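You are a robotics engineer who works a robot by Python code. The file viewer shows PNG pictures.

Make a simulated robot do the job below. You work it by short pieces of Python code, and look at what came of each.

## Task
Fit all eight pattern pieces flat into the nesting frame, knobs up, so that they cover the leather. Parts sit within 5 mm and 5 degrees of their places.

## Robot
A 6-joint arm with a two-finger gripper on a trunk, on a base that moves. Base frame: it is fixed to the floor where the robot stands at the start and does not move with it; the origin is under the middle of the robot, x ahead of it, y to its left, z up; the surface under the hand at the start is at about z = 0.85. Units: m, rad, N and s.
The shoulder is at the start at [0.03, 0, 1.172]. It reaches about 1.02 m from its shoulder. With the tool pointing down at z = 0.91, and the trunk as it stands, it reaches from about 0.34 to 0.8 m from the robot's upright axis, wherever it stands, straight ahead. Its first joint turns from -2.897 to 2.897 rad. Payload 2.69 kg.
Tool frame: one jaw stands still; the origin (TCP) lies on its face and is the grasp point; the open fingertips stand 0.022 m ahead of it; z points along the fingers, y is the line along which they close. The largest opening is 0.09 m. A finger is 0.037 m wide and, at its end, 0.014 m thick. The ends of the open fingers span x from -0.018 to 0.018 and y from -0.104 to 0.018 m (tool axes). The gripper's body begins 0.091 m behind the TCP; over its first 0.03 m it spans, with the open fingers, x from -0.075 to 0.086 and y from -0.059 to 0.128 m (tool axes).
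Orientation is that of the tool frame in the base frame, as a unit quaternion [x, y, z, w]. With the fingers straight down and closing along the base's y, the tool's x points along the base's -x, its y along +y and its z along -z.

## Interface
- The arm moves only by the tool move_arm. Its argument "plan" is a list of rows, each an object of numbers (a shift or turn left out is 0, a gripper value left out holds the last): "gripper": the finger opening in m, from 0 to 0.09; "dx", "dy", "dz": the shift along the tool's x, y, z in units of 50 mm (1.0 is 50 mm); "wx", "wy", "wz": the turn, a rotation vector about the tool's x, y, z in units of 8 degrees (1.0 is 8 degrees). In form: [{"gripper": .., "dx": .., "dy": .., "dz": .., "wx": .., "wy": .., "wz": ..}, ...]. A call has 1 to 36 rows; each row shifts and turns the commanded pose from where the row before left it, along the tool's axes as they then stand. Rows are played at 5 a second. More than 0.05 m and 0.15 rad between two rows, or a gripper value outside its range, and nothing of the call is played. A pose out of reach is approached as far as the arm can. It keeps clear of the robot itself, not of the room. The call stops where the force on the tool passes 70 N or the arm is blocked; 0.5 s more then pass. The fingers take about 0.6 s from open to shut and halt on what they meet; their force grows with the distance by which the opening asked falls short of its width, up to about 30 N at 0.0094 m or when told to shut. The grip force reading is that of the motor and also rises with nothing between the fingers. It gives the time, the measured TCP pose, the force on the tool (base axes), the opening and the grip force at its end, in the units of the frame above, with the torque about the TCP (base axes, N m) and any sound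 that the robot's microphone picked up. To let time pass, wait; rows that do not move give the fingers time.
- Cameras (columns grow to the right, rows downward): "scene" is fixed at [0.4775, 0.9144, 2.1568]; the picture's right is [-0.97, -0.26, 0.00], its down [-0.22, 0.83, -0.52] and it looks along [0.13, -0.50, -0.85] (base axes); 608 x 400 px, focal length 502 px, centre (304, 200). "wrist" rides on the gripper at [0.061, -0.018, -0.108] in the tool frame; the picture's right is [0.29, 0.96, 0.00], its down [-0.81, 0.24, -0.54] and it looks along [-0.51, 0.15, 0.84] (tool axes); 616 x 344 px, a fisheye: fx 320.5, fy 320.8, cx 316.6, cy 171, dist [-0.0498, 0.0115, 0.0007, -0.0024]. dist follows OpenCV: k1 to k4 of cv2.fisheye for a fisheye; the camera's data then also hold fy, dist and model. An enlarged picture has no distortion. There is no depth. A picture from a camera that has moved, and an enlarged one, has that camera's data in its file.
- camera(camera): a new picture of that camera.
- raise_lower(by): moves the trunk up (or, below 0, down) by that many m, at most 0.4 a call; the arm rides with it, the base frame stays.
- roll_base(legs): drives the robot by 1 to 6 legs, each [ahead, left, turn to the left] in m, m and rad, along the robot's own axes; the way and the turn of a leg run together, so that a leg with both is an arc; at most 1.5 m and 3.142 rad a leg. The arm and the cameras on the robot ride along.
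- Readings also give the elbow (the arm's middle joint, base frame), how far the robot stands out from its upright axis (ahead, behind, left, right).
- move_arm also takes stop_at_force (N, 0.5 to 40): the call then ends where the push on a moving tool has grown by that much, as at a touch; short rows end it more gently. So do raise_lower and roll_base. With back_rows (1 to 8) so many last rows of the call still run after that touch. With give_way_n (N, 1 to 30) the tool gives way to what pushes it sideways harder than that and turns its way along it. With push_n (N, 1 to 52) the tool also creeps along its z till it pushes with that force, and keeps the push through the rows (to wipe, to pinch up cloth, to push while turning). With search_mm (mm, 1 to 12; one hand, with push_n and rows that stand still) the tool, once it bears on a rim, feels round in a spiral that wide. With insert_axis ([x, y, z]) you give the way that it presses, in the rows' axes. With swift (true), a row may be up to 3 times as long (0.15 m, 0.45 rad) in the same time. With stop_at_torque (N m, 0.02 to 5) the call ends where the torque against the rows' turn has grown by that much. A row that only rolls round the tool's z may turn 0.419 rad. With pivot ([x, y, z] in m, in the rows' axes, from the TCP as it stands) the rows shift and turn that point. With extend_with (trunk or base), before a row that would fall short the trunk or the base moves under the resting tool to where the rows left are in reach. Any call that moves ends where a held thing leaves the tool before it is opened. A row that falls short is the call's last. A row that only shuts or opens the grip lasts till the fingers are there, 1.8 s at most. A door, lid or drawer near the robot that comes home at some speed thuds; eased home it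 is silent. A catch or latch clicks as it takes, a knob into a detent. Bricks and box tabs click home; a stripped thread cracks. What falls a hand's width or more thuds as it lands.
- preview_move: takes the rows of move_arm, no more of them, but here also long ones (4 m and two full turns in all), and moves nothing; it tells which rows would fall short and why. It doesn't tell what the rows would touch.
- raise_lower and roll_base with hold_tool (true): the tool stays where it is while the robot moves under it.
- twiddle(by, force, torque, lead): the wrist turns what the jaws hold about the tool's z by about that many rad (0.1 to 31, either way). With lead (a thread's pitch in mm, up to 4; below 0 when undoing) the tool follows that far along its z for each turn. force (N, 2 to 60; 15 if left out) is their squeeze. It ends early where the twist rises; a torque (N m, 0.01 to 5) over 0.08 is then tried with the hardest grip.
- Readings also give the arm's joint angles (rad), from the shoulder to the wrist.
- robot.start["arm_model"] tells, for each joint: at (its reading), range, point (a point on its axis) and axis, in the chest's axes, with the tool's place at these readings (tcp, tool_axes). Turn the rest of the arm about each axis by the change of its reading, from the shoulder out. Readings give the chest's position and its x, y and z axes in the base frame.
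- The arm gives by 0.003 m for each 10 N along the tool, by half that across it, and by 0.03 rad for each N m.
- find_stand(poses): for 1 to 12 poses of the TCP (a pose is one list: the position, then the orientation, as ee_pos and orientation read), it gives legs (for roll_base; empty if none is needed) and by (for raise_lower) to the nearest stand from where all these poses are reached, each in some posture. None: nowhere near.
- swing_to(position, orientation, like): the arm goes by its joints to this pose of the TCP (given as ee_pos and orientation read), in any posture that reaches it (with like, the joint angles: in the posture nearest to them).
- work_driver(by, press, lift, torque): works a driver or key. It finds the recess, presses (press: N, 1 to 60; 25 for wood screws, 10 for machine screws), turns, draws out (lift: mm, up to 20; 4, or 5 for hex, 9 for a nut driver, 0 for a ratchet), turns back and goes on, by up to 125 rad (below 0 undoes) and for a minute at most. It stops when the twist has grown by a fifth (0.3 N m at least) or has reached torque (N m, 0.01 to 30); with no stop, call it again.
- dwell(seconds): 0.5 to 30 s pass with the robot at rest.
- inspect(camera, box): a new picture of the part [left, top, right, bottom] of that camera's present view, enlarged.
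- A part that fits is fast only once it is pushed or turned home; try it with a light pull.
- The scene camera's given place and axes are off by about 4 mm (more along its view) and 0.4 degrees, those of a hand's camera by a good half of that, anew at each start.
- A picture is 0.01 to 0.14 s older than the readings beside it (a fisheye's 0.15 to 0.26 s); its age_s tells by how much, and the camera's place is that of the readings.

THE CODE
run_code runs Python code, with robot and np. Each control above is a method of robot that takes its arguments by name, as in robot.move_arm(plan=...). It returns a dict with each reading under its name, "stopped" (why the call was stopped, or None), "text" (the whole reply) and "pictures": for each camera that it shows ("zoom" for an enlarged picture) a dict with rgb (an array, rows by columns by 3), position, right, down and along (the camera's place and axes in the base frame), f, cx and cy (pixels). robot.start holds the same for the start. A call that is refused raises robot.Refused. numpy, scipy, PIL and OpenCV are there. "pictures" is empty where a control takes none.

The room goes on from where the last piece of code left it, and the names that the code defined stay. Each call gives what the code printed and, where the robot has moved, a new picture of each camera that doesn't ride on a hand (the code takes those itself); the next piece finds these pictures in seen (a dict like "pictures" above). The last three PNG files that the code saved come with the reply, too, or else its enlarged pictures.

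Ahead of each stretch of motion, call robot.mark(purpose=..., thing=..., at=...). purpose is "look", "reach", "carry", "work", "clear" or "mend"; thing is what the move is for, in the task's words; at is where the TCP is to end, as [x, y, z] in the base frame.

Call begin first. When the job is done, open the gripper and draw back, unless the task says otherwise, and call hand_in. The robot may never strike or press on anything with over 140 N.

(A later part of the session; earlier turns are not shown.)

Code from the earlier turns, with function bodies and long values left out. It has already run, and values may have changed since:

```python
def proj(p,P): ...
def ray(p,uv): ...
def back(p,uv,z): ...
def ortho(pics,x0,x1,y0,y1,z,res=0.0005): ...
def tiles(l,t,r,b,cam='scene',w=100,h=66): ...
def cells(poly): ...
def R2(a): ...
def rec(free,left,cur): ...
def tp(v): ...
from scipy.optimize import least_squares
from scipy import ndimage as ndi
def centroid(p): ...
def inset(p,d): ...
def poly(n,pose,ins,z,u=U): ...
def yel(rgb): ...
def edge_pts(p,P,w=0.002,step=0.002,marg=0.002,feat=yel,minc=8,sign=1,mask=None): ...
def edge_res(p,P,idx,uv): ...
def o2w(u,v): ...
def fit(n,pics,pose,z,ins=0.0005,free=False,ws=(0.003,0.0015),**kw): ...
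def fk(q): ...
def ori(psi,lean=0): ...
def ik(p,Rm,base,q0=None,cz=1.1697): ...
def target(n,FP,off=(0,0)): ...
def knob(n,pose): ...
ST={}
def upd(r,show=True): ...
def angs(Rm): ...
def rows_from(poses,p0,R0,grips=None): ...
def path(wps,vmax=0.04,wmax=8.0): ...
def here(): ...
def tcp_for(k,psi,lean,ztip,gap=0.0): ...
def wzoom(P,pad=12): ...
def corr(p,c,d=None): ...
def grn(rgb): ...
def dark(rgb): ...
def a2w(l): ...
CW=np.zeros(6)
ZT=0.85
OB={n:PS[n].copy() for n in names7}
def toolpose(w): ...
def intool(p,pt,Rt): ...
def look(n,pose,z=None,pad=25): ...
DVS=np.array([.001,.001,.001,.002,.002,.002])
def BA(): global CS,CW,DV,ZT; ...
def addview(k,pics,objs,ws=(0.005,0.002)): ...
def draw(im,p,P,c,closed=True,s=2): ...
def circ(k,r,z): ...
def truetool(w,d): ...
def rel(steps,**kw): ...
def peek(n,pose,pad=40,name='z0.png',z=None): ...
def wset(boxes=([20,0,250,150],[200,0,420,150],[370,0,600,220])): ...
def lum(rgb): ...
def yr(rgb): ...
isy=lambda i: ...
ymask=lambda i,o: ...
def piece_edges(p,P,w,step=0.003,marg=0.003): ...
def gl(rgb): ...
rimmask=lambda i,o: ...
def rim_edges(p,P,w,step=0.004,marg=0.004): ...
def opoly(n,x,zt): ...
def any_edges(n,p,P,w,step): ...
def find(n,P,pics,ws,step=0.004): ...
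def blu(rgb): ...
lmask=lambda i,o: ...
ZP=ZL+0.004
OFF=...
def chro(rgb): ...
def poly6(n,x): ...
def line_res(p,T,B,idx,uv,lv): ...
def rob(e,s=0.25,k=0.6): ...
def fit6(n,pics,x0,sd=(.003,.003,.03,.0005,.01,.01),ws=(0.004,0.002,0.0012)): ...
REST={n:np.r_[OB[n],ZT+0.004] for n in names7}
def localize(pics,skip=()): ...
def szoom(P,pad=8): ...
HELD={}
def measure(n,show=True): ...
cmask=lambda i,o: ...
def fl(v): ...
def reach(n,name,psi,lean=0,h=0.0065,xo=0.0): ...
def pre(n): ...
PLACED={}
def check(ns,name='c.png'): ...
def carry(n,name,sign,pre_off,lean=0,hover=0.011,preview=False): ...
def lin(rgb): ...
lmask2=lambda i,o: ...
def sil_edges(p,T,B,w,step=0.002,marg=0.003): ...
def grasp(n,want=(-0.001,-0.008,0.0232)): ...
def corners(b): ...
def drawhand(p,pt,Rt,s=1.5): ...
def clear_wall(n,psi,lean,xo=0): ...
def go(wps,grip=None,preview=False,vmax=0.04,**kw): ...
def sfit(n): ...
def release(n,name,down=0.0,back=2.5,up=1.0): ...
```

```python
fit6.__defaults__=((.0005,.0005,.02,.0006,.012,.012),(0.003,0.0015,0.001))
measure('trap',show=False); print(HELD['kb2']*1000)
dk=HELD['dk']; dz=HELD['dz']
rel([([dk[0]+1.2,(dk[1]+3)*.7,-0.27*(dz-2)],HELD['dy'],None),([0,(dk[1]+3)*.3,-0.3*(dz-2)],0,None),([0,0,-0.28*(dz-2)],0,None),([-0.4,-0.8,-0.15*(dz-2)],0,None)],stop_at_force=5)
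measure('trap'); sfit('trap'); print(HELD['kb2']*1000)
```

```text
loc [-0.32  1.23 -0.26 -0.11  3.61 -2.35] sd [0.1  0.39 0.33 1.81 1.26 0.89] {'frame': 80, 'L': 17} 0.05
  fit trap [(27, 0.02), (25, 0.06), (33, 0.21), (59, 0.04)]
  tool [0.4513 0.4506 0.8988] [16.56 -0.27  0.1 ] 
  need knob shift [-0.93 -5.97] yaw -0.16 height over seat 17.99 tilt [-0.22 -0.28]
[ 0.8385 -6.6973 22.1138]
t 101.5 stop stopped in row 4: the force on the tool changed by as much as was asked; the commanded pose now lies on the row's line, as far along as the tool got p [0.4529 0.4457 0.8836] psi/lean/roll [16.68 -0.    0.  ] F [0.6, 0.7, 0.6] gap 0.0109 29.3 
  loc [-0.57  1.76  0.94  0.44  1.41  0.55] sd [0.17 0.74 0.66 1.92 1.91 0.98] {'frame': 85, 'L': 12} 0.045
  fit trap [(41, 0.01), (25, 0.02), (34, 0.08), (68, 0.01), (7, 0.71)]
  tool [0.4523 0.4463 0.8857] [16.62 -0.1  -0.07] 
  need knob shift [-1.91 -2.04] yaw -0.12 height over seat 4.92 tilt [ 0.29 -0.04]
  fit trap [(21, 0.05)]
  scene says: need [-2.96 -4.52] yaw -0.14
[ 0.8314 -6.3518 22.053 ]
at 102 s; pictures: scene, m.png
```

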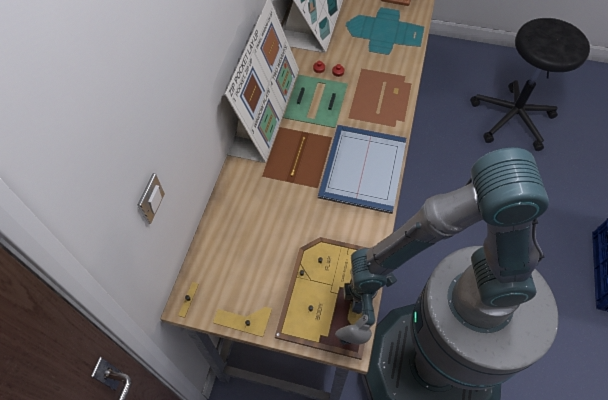

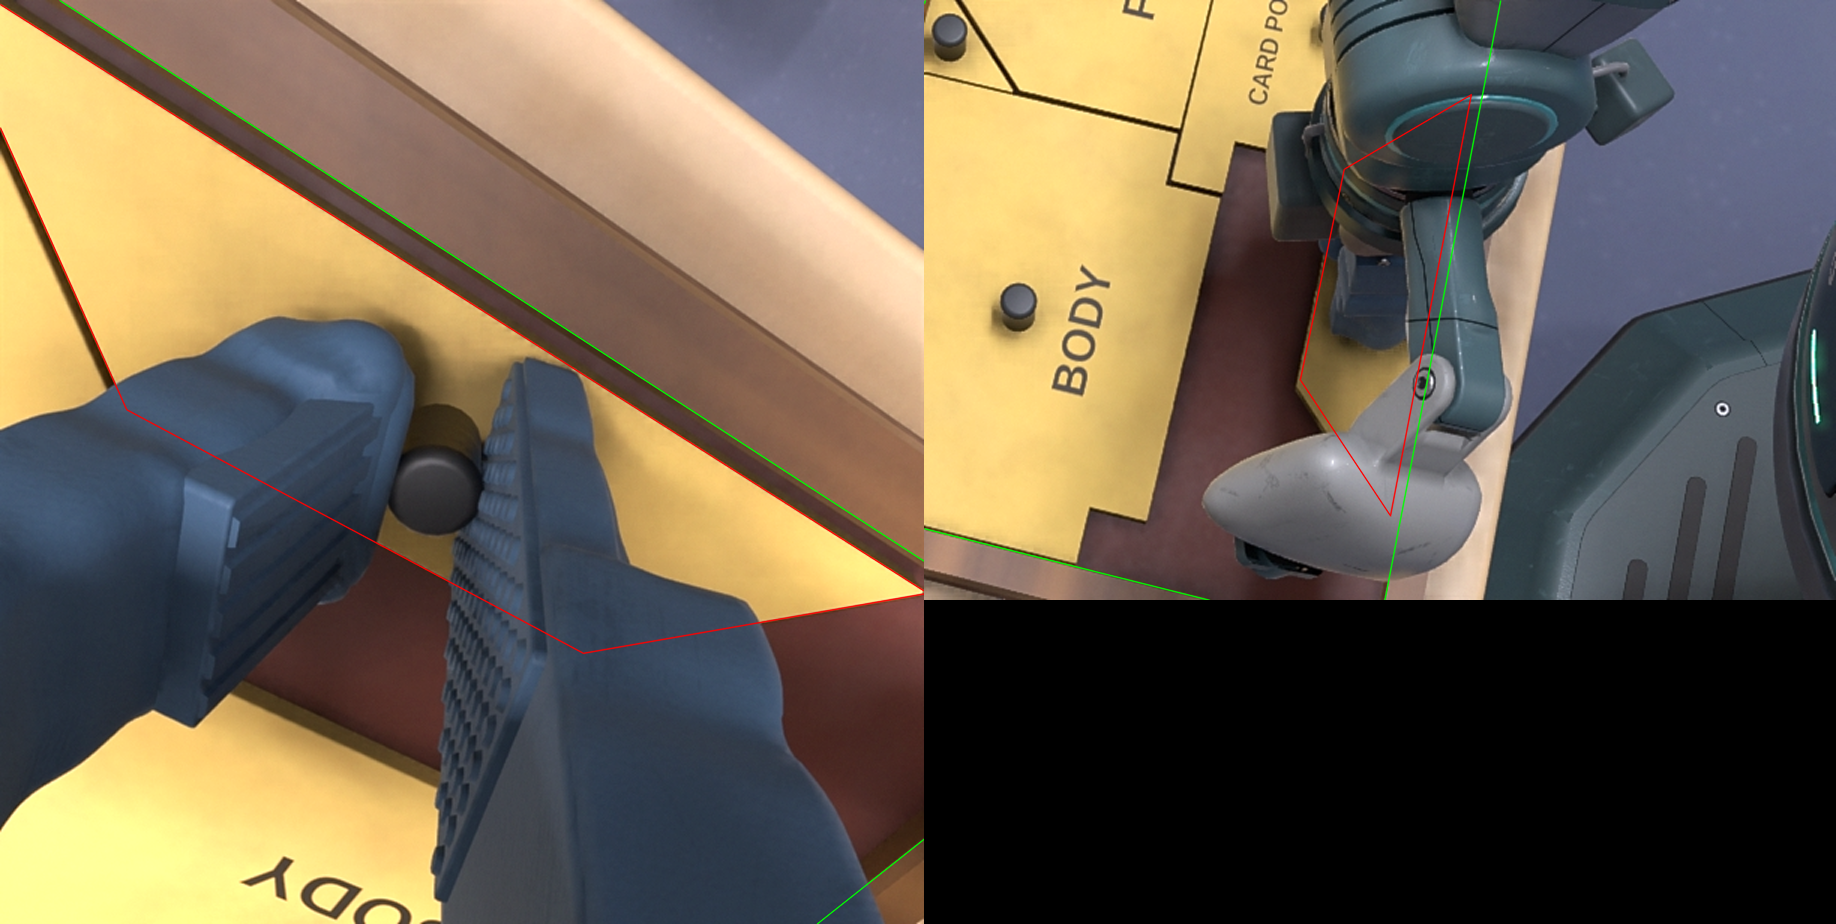

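```python
def localize(pics,skip=()):
    d=np.zeros(6)
    objs=[('frame',opoly('frame',OB['frame'],ZT))]+[(n,poly(n,v[:3],0.0004,v[3])) for n,v in REST.items() if n not in skip]+[(n,poly(n,v,0.0004,ZP)) for n,v in PLACED.items() if n not in skip]
    for w in (0.004,0.002,0.001):
        obs=[]
        for p in pics:
            for ft in (lum,yel,gl,chro,lin):
                if '_'+ft.__name__ not in p: p['_'+ft.__name__]=ndi.gaussian_filter(ft(p['rgb']),0.8)
            c=corr(p,CW,d)
            for n,P in objs:
                e=edge_pts(c,P,w=w,step=0.005,marg=0.003,feat=lin,mask=lmask2,minc=18) if n in PLACED else any_edges(n,c,P,w,0.006)
                if len(e)>3: obs.append((p,P,np.array([a[0] for a in e]),np.array([a[1] for a in e]),n))
        def f(y,raw=False):
            e=np.concatenate([np.zeros(0)]+[line_res(corr(p,CW,y),P,P,i,uv,0*i) for p,P,i,uv,n in obs])
            return e if raw else np.r_[rob(e,max(0.25,w*200)),y/DVS/1.5]
        s=least_squares(f,d,x_scale=1e-3); d=s.x
    cnt={}
    for o in obs: cnt[o[4]]=cnt.get(o[4],0)+len(o[2])
    print('  loc',(d*1000).round(2),'sd',(np.sqrt(np.diag(np.linalg.inv(s.jac.T@s.jac)))*1000).round(2),cnt,np.median(abs(f(d,True))).round(3))
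    return d
BOX=([20,0,250,170],[370,0,600,200],[400,120,616,344],[180,20,440,260],[110,170,330,344])
measure('trap'); sfit('trap'); print(HELD['kb2']*1000)
```

```text
loc [-0.07  2.45 -1.82  6.34  0.55  0.12] sd [0.08 0.23 0.28 1.17 1.39 0.72] {'frame': 127, 'flap': 24, 'hook': 43, 'card': 58, 'L': 46, 'body': 20} 0.181
  fit trap [(40, 0.03), (25, 0.02), (34, 0.1), (68, 0.02), (4, 0.07), (20, 0.43)]
  tool [0.4528 0.447  0.8829] [16.59  0.05 -0.38] 
  need knob shift [-2.44 -3.11] yaw 0.01 height over seat 2.09 tilt [ 0.26 -0.07]
  fit trap [(21, 0.08)]
  scene says: need [-2.88 -3.71] yaw -0.08
[ 0.7498 -6.1361 22.0503]
at 102 s; pictures: m.png
```

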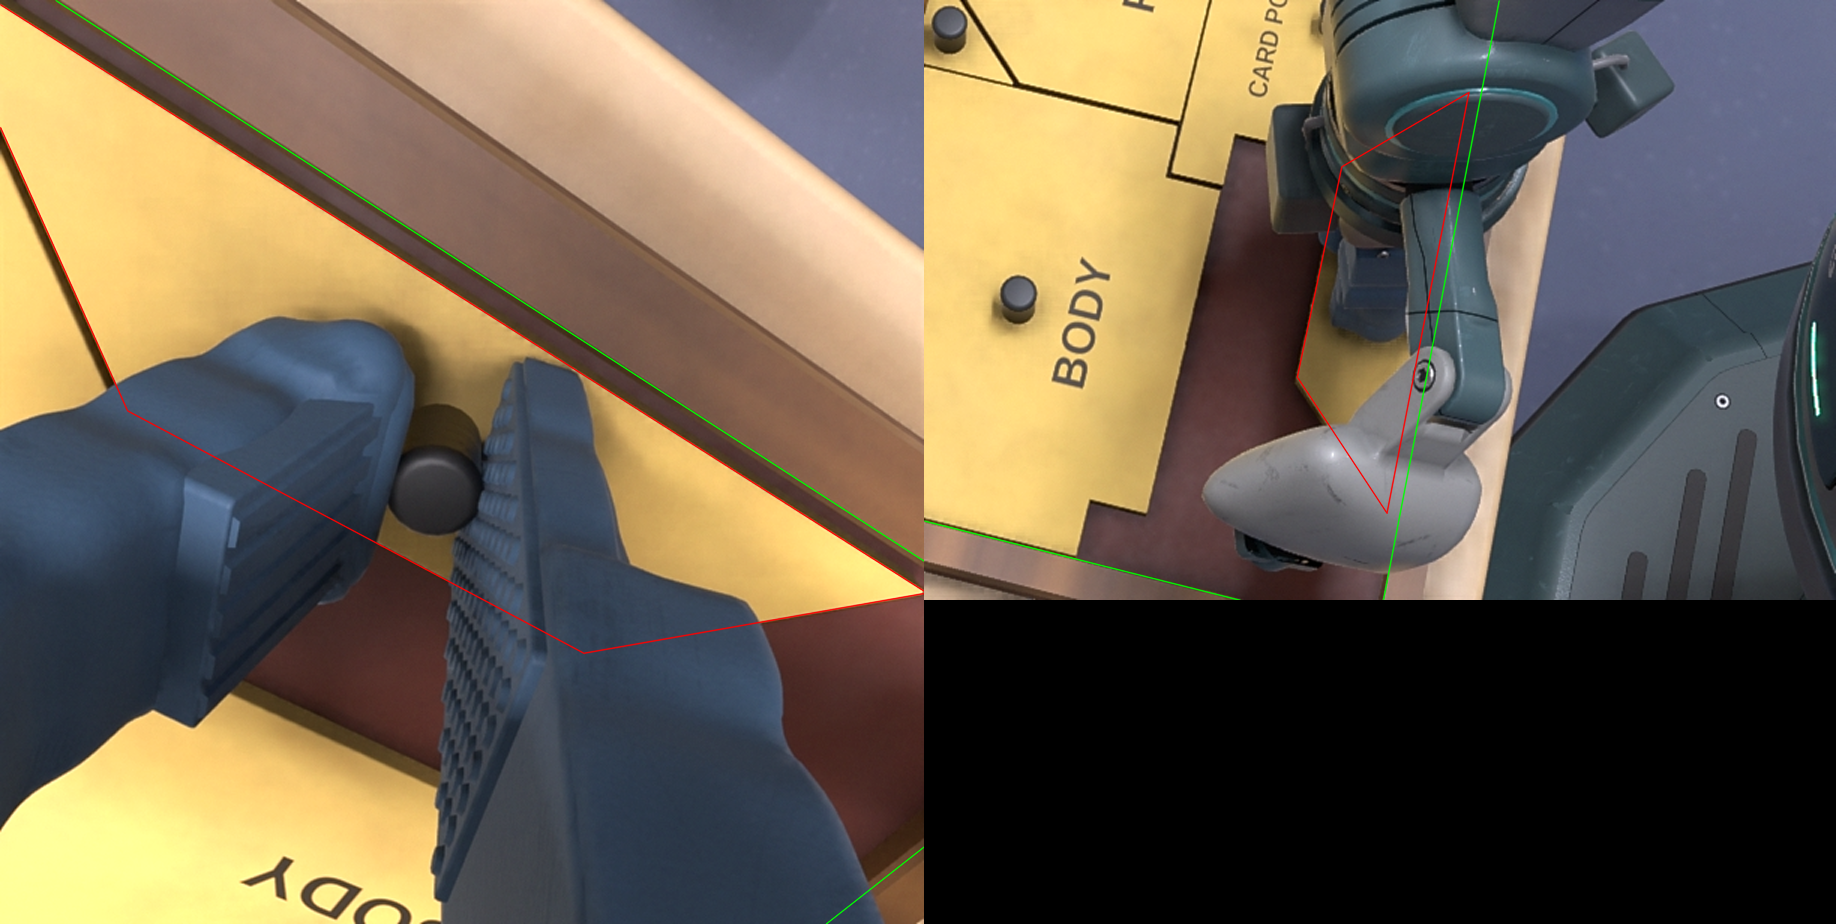

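```python
rel([([-2.0,-1.6,0],0,None),([-1.5,-1.6,-0.3],0,None)],stop_at_force=7)
measure('trap'); sfit('trap'); print(HELD['kb2']*1000)
```

```text
t 102.3 stop None p [0.4501 0.4428 0.8838] psi/lean/roll [16.68  0.11  0.02] F [0.0, 0.9, 3.1] gap 0.0109 30.0 
  loc [ 0.11  3.72 -1.57  3.27 -2.35  0.9 ] sd [0.09 0.2  0.15 1.09 0.93 0.86] {'frame': 131, 'flap': 22, 'hook': 43, 'card': 59, 'L': 33, 'body': 28} 0.164
  fit trap [(43, 0.03), (25, 0.04), (34, 0.02), (68, 0.05), (4, 0.02), (21, 0.42)]
  tool [0.4512 0.4453 0.8812] [16.62  0.2  -0.1 ] 
  need knob shift [-0.84 -0.99] yaw -0.13 height over seat 0.57 tilt [0.64 0.05]
  fit trap [(21, 0.02)]
  scene says: need [-0.37 -0.96] yaw -0.17
[ 0.9664 -6.4567 21.8742]
at 102 s; pictures: scene, m.png
```

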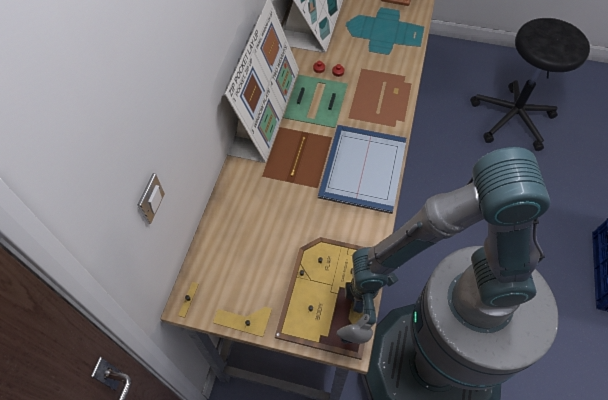

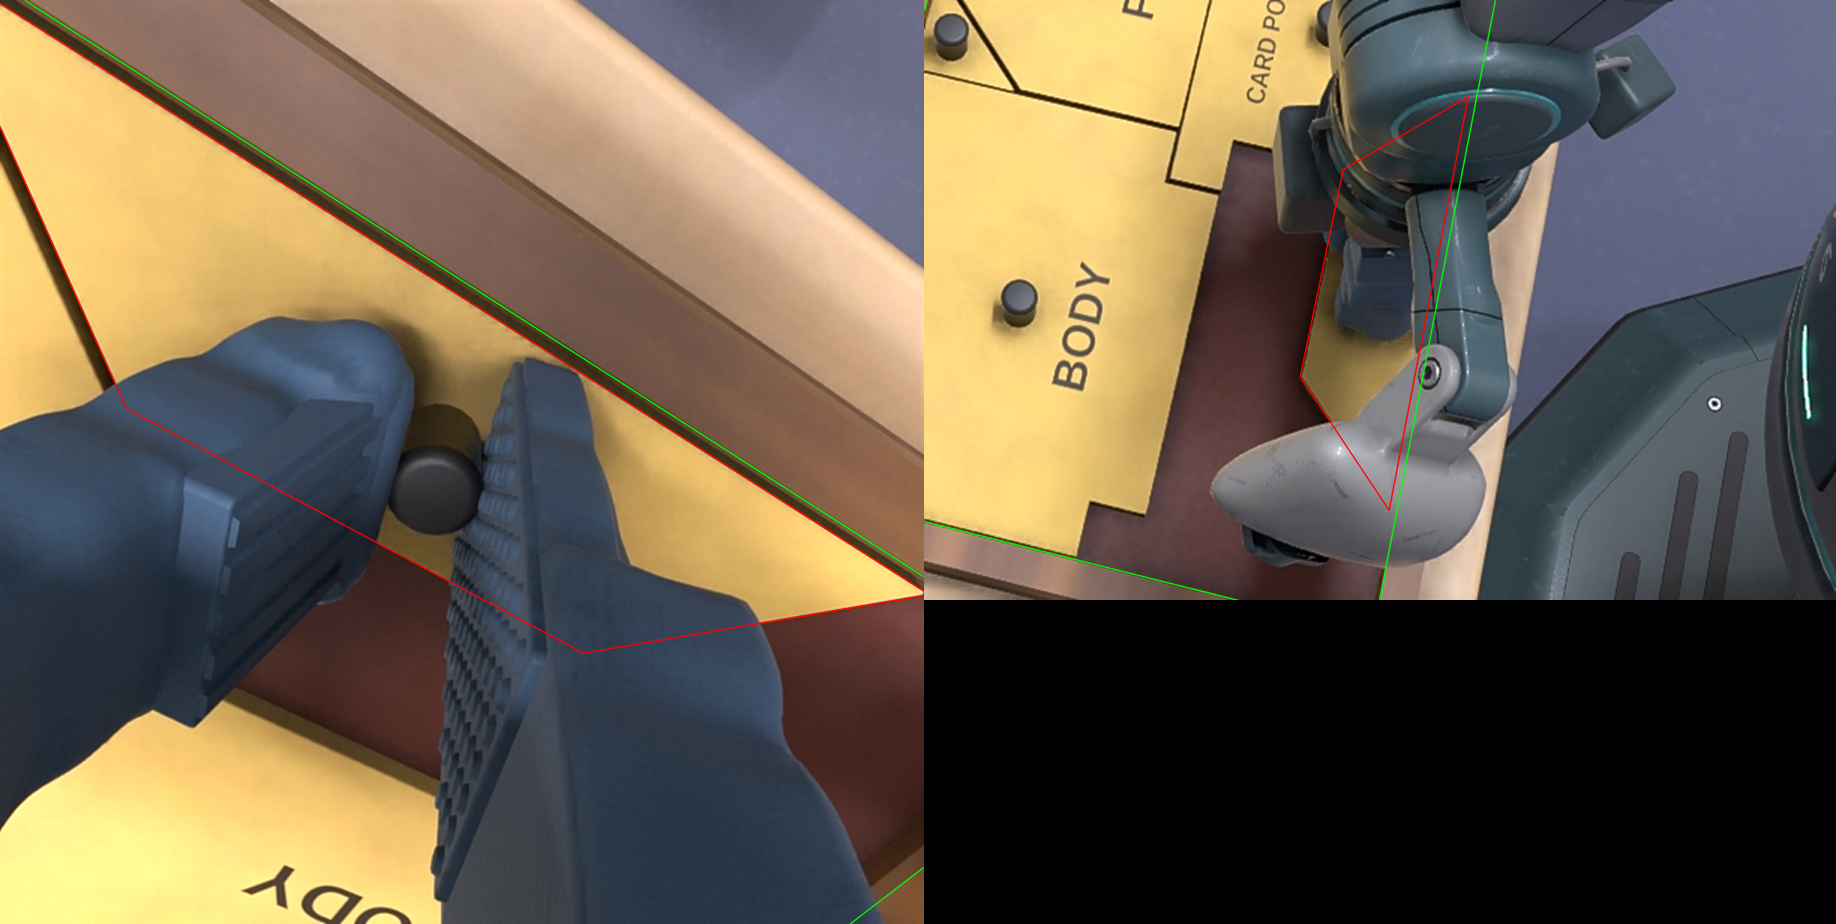

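```python
rel([([-0.9,-1.6,0.2],-0.1,None)])
release('trap','trapezoid pattern piece',back=2.0,up=2.5)
reach('L','L-shaped pattern piece',17,h=0.002)
check(['body','card','trap'])
```

```text
t 102.8 stop None p [0.4489 0.4416 0.8832] psi/lean/roll [16.68  0.11  0.02] F [2.5, 2.2, 3.2] gap 0.0109 30.0 
t 104.7 stop None p [0.4472 0.4426 0.9064] psi/lean/roll [16.68 -0.02  0.11] F [0.0, 0.0, -0.5] gap 0.022 0.0 
  rows 11 wall clearance 0.179
t 107.9 stop None p [0.7185 0.5689 0.9003] psi/lean/roll [16.68 -0.02  0.11] F [1.0, -1.0, -0.1] gap 0.0271 0.0 
  loc [ 2.87  2.68 -1.61  1.47 -1.24  2.21] sd [0.17 0.19 0.24 2.7  1.55 1.39] {'frame': 20, 'L': 81, 'body': 23, 'strip': 22} 0.064
  fit L [(44, 0.14), (4, 0.09), (27, 0.04), (98, 0.09), (51, 0.08)]
  tool [0.7213 0.5723 0.8978] [16.76 -0.01  0.11] piece moved [ 0.12 -0.06  0.08] knob base in tool [  1.  -12.6  43.1]
body off (u,v) mm [-0.12  1.17] deg 0.04 pts [225  85  16  16 212  31  31 172]
card off (u,v) mm [1.44 0.27] deg -0.1 pts [134  28  32  72 104  20  78]
trap off (u,v) mm [ 2.41 -1.34] deg -0.01 pts [150  84 291 100]
at 108 s; pictures: scene, p.png, c.png
```

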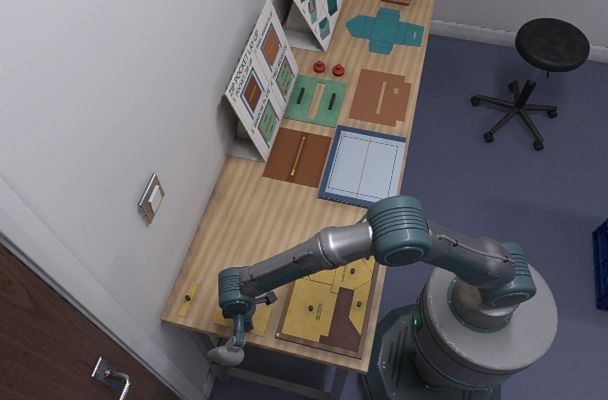

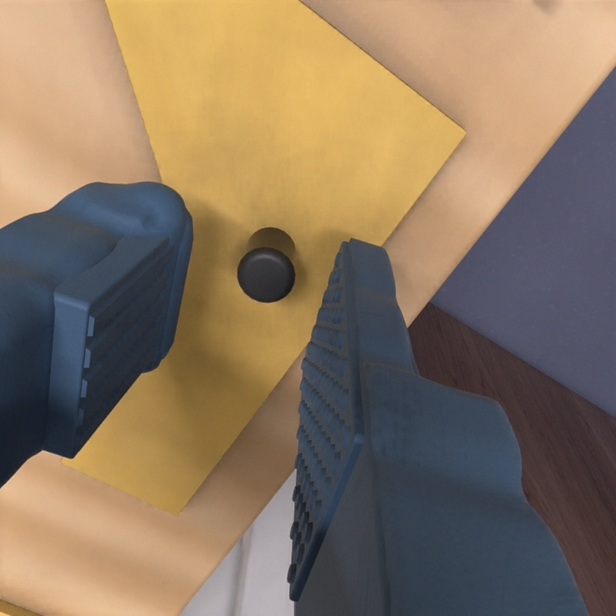

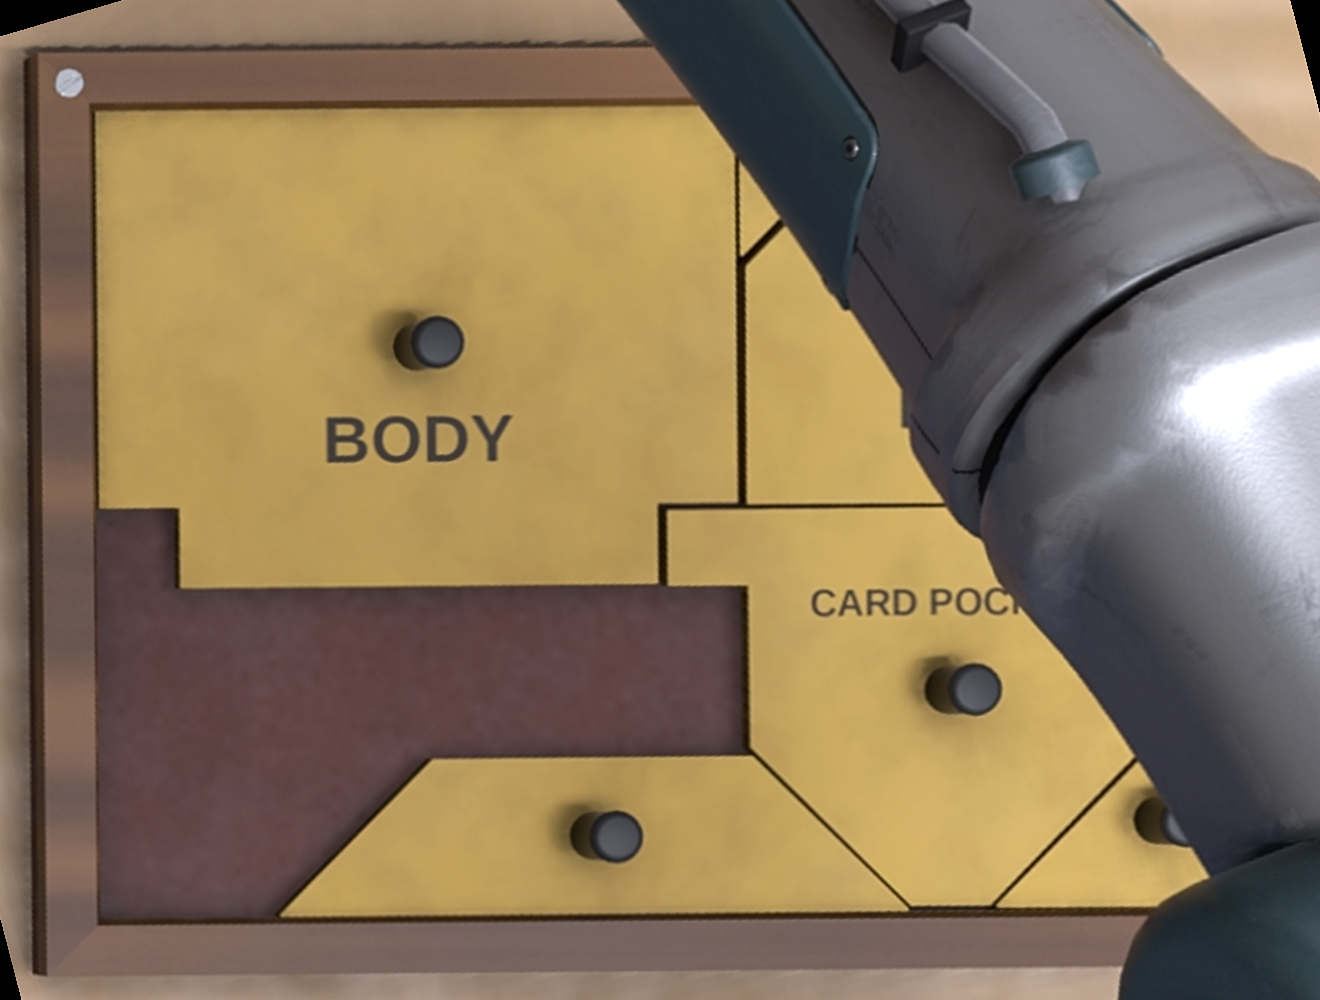

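```python
OFF['L']=(1.5,-0.3)
grasp('L',want=(-0.001,-0.008,0.0234))
carry('L','L-shaped pattern piece',-1,(-1.0,1.5),lean=0,hover=0.014)
measure('L'); sfit('L'); print(HELD['kb2']*1000, ST['r']['joint angles'])
```

```text
t 109.3 stop None p [0.7184 0.5651 0.8777] psi/lean/roll [16.68  0.32  0.16] F [-1.3, 0.4, -1.2] gap 0.02 0.1 
  loc [ 1.34  3.93 -1.72  1.55 -1.    1.62] sd [0.16 0.15 0.22 2.67 1.47 1.39] {'frame': 16, 'L': 85, 'body': 17, 'strip': 23} 0.075
  fit L [(25, 0.15), (10, 0.08), (27, 0.04), (87, 0.07), (42, 0.04)]
  tool [0.72   0.5675 0.8777] [16.7   0.29  0.16] piece moved [ 0.19 -0.04  0.06] knob base in tool [-1.6 -8.4 23.1]
t 109.9 stop None p [0.7186 0.565  0.878 ] psi/lean/roll [16.68  0.21  0.15] F [-0.9, 1.4, 2.7] gap 0.0112 29.8 
carry to [0.4971 0.4961 0.881 ] -71.74203307762588
  rows 15 wall clearance 0.18
t 113.3 stop None p [0.4976 0.4911 0.8944] psi/lean/roll [-71.19  -0.27   0.61] F [1.0, 0.7, -0.6] gap 0.0112 30.1 
  loc [ 1.95 -0.05  3.14  1.45  0.67 -1.97] sd [0.12 0.12 0.14 0.78 1.31 0.75] {'frame': 122, 'trap': 24, 'body': 107, 'flap': 69, 'card': 74, 'hook': 23} 0.109
  fit L [(16, 0.02), (4, 0.04), (20, 0.11), (13, 0.09)]
  tool [0.4976 0.4914 0.8977] [-71.49  -0.3    0.56] 
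  need knob shift [-1.74  2.03] yaw -0.42 height over seat 16.73 tilt [0.3  0.22]
  fit L [(40, 0.1)]
  scene says: need [-1.98 -0.45] yaw -0.84
[-1.3832 -6.8754 22.2464] [-0.389, 0.283, 0.0, 2.3, 0.005, 0.567, 1.623]
at 113 s; pictures: scene, p.png, m.png
```

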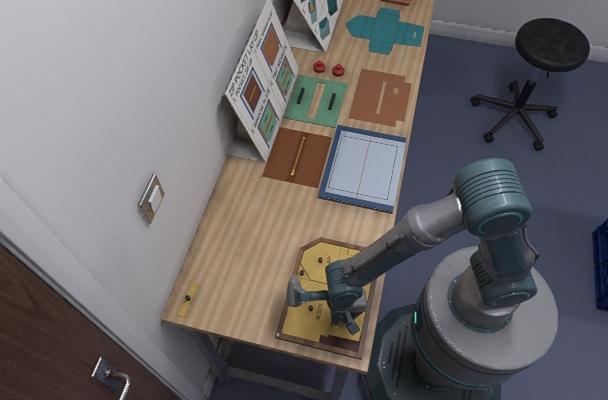

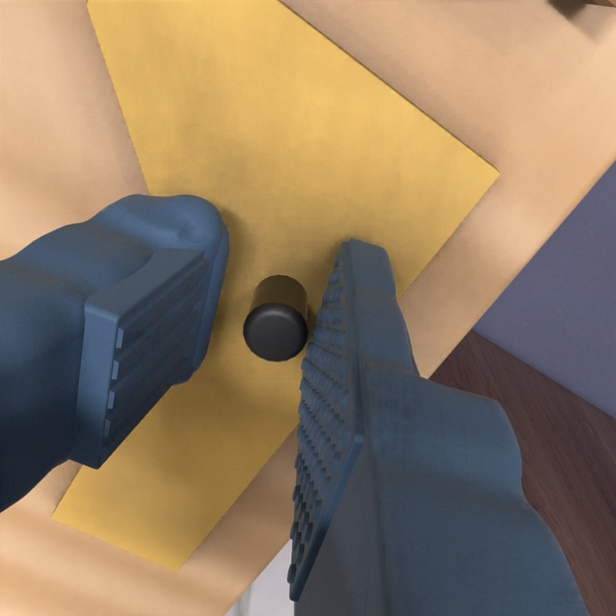

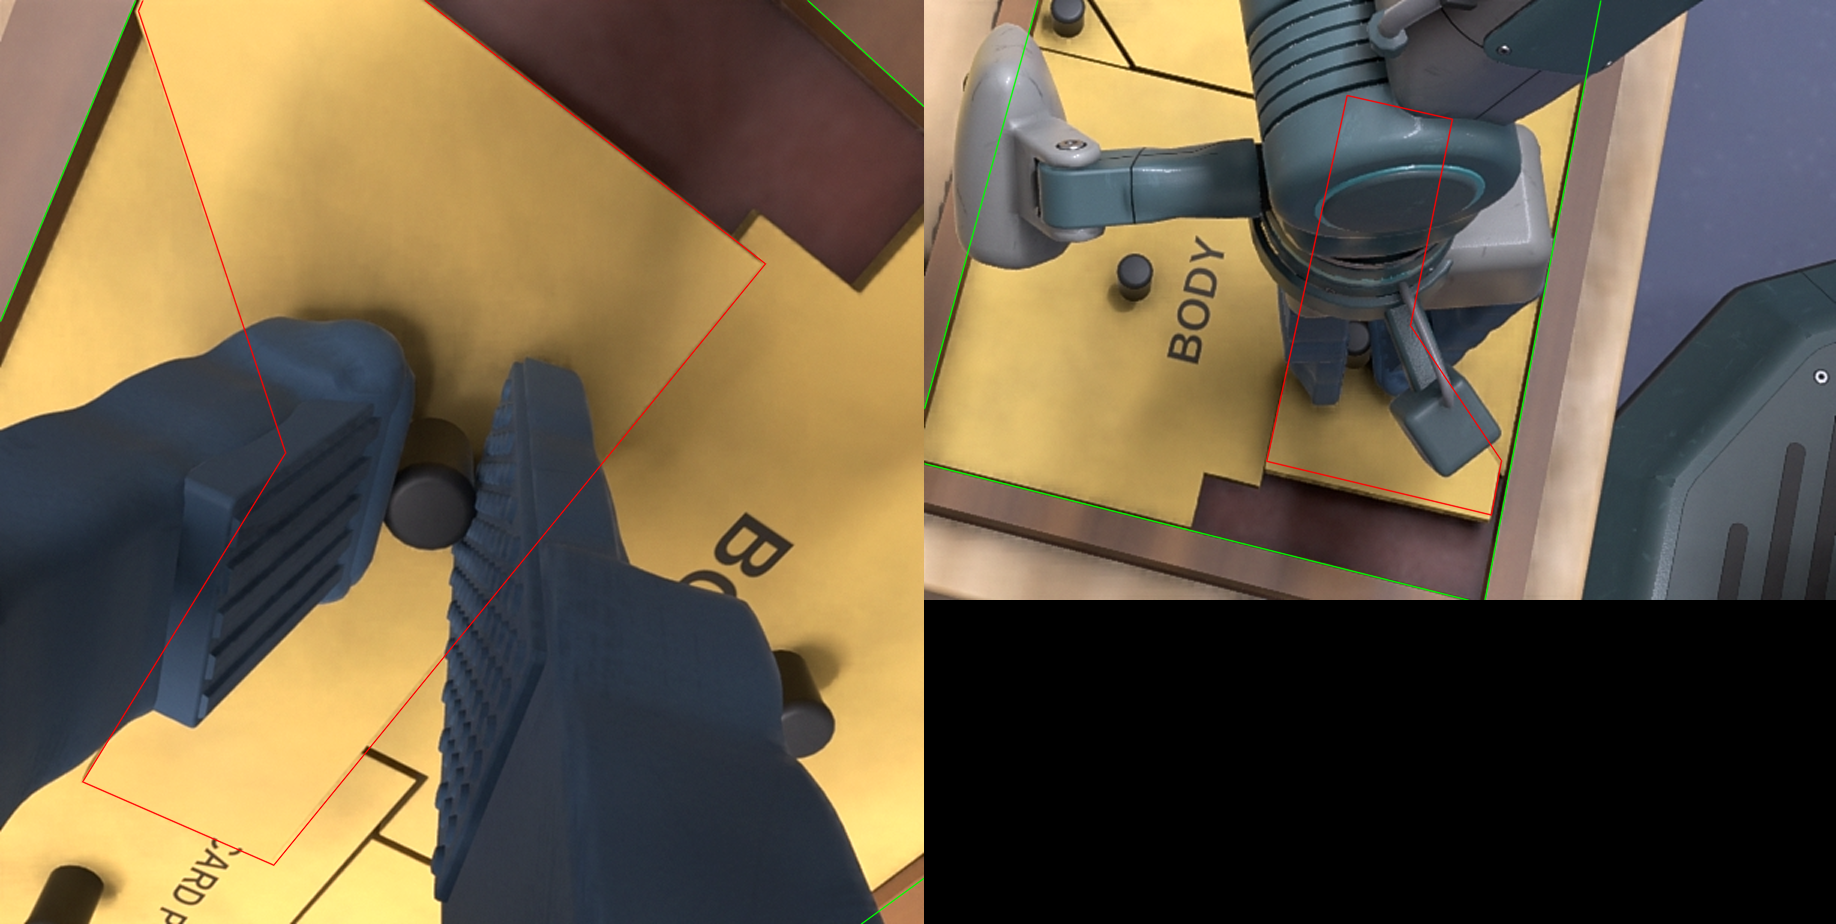

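```python
rel([([-1.8,1.8,-2.6],-0.6,None),([0,0,-3.0],0,None),([0,0,-1.4],0,None)],stop_at_force=5)
measure('L'); sfit('L'); print(HELD['kb2']*1000)
```

```text
t 114.3 stop None p [0.4954 0.4914 0.8892] psi/lean/roll [-72.18  -0.14   0.39] F [-0.1, 1.3, 0.5] gap 0.0112 30.4 
  loc [ 0.42  0.77 -0.77  0.81 -1.82  0.13] sd [0.1  0.11 0.13 0.76 1.24 0.73] {'frame': 121, 'trap': 24, 'body': 127, 'flap': 61, 'card': 83, 'hook': 26} 0.136
  fit L [(24, 0.07), (9, 0.03), (24, 0.11), (59, 0.03), (21, 0.03), (43, 0.21)]
  tool [0.4954 0.4935 0.8868] [-72.16  -0.17   0.31] 
  need knob shift [ 0.43 -0.07] yaw 0.42 height over seat 5.36 tilt [0.48 0.96]
  fit L [(43, 0.05)]
  scene says: need [-0.31 -0.27] yaw 0.05
[-1.4302 -6.9371 22.7559]
at 114 s; pictures: scene, m.png
```

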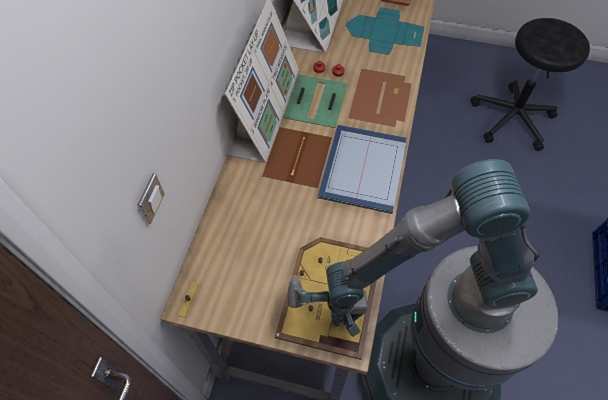

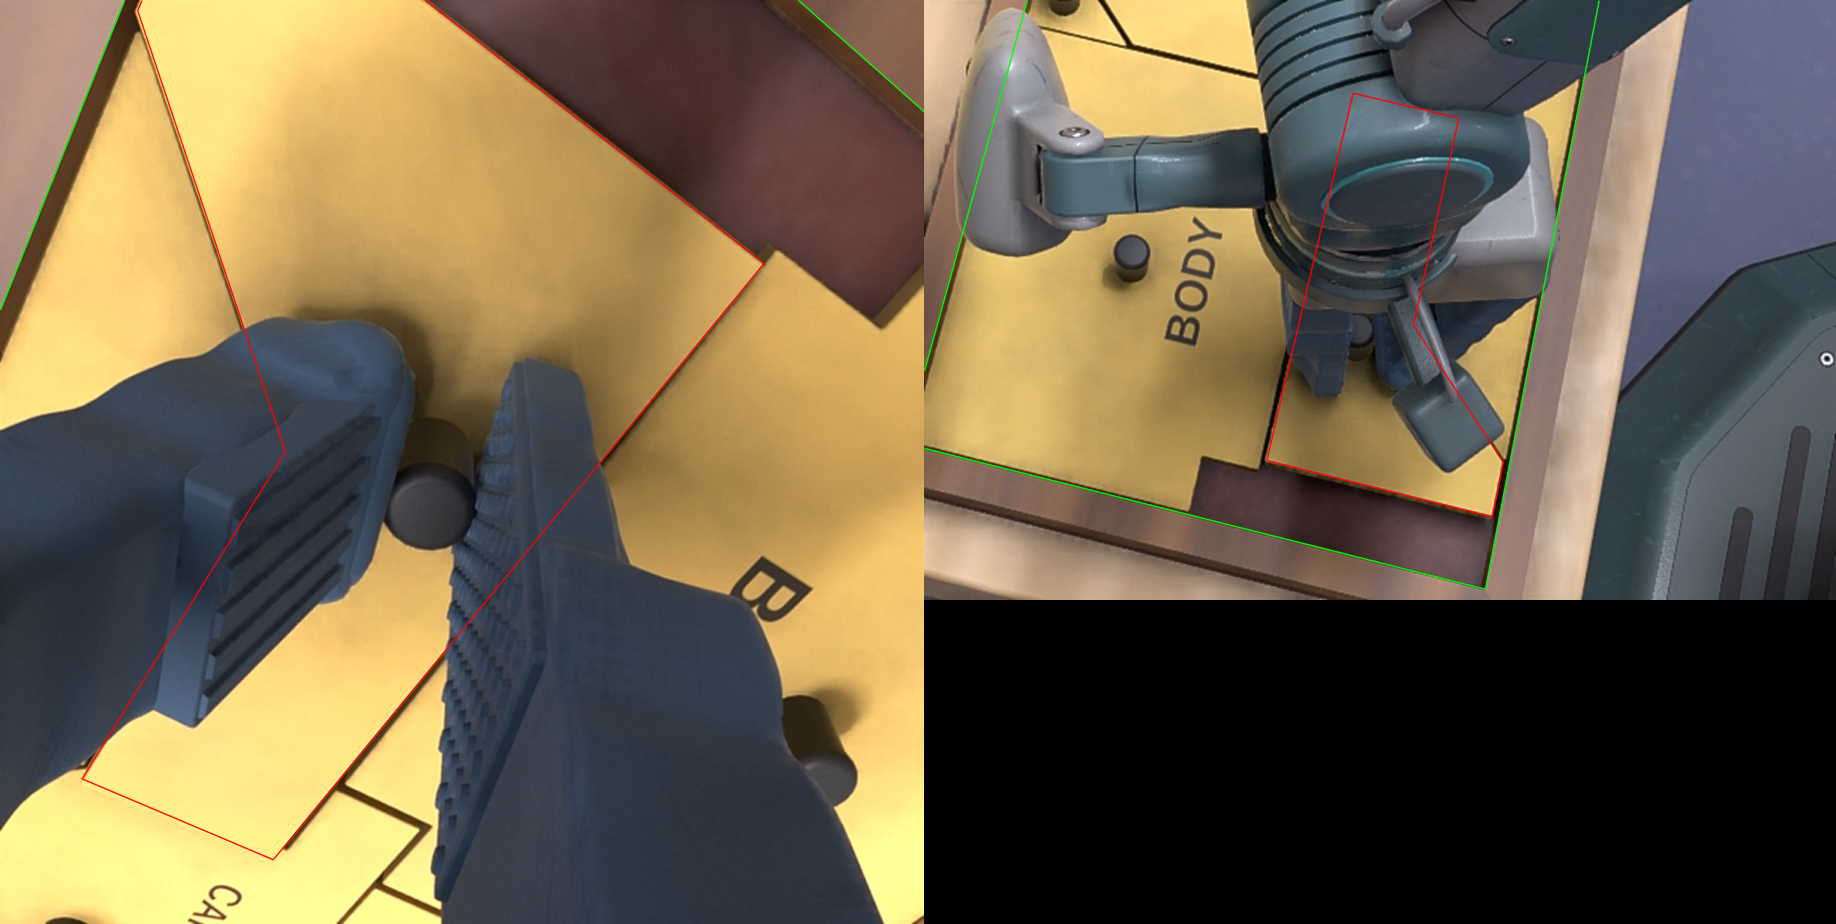

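```python
rel([([0,0.5,-1.4],0.15,None),([0,0,-1.9],0,None),([0,-0.4,-1.7],0,None)],stop_at_force=5)
measure('L'); sfit('L')
```

```text
t 115.2 stop None p [0.4953 0.4924 0.8858] psi/lean/roll [-72.18  -0.05   0.32] F [-0.1, 2.3, 1.2] gap 0.0112 29.6 
  loc [ 0.62  0.47 -1.45  0.55 -2.07 -0.59] sd [0.08 0.1  0.12 0.7  0.94 0.62] {'frame': 121, 'trap': 33, 'body': 130, 'strip': 8, 'flap': 54, 'card': 87, 'hook': 27} 0.106
  fit L [(27, 0.05), (11, 0.01), (27, 0.08), (61, 0.08), (22, 0.07), (43, 0.28)]
  tool [0.4948 0.4936 0.8828] [-72.16  -0.14   0.14] 
  need knob shift [ 0.99 -0.13] yaw 0.43 height over seat 1.57 tilt [0.45 0.88]
  fit L [(44, 0.05)]
  scene says: need [ 0.13 -0.39] yaw 0.09
at 115 s; pictures: scene, m.png
```

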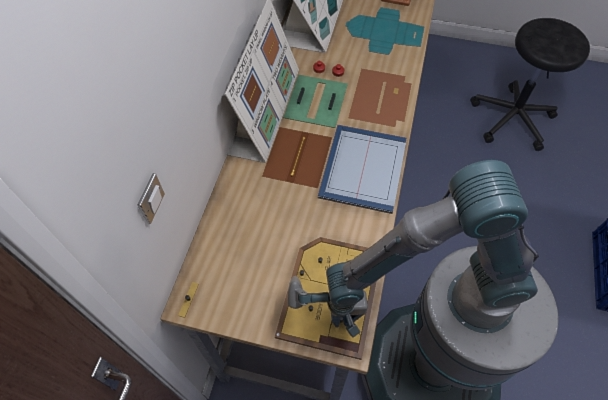

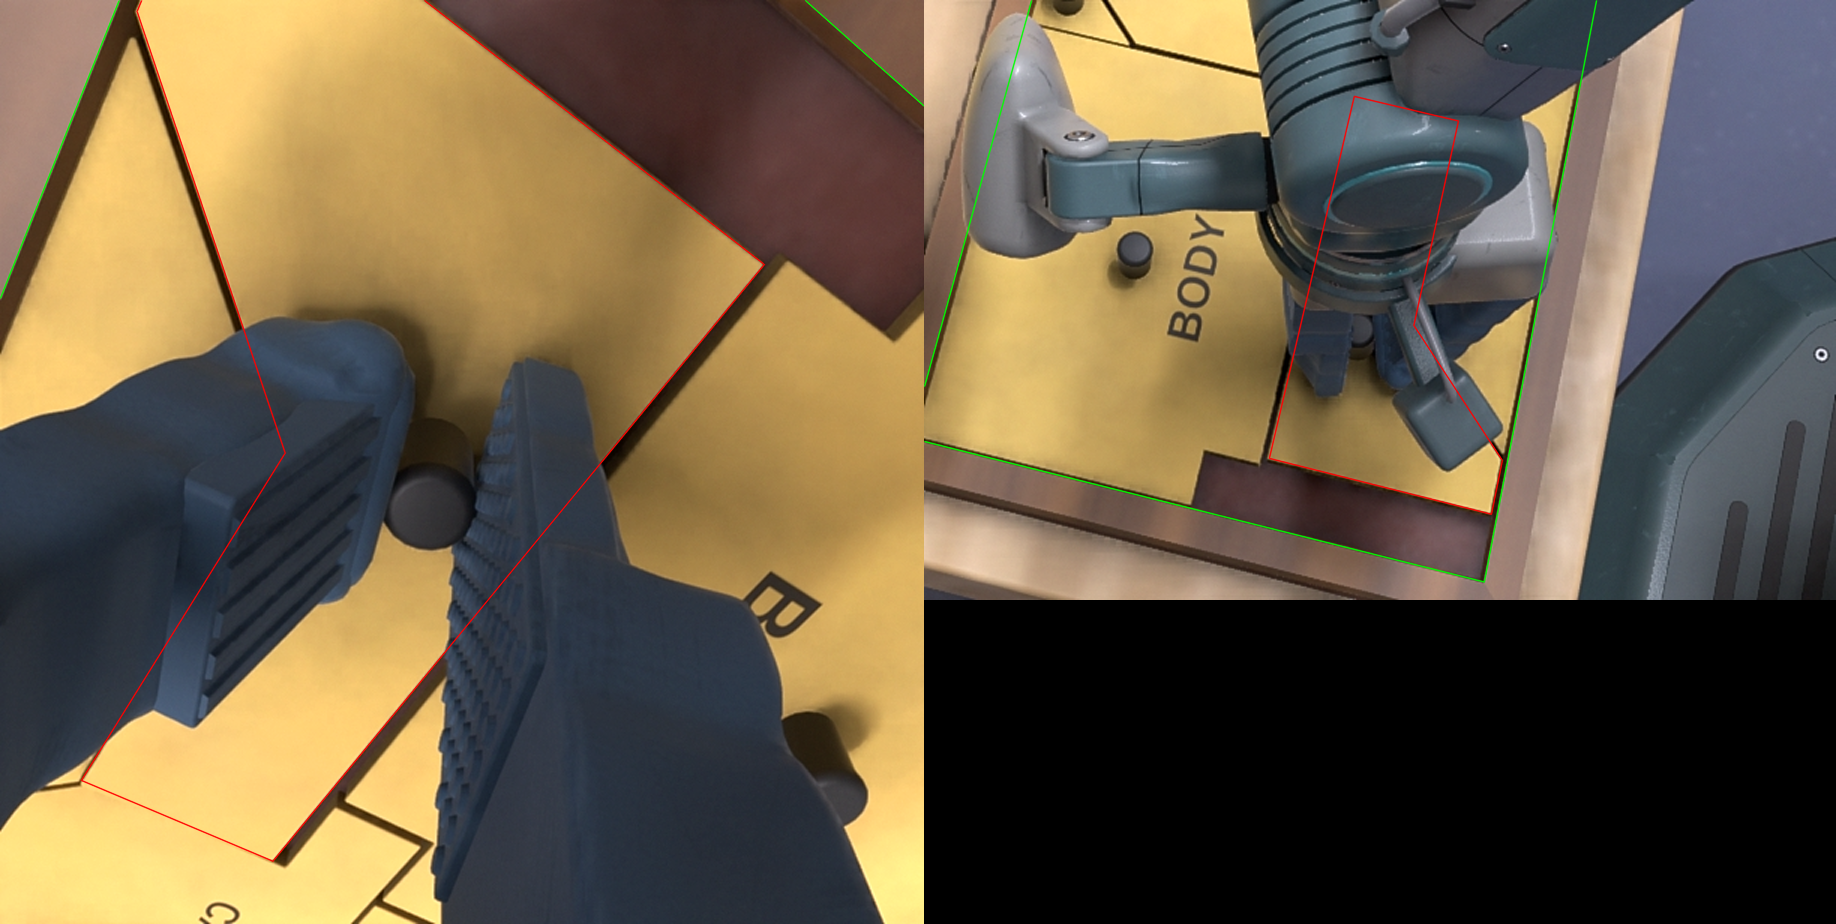

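```python
release('L','L-shaped pattern piece',down=0.9)
reach('strip','strip pattern piece',28,lean=5.5,h=0.003,xo=-0.004)
check(['body','trap','L'])
```

```text
t 116.9 stop None p [0.4964 0.4914 0.9065] psi/lean/roll [-72.18  -0.05   0.32] F [-0.3, -0.5, 0.2] gap 0.0223 0.1 
  rows 15 wall clearance 0.021
t 120.4 stop None p [0.8922 0.546  0.8956] psi/lean/roll [28.27  5.67  0.01] F [-0.8, 0.3, -0.3] gap 0.0275 0.1 
  loc [ 2.17  3.23  1.02  0.75 -0.53 -0.38] sd [0.47 0.33 1.1  2.91 2.98 2.54] {'strip': 42} 0.075
  fit strip [(43, 0.1), (46, 0.06)]
  tool [0.8938 0.549  0.8962] [28.11  5.57  0.04] piece moved [ 0.02 -0.15  0.08] knob base in tool [  3.6 -15.7  41.3]
body off (u,v) mm [-0.13  1.15] deg 0.07 pts [239  85  16  16 212  31  31 188]
trap off (u,v) mm [ 2.55 -1.44] deg -0.02 pts [150  84 290 100]
L off (u,v) mm [ 1.43 -1.  ] deg -0.45 pts [ 74  14  74 148  68 254]
at 120 s; pictures: scene, p.png, c.png
```

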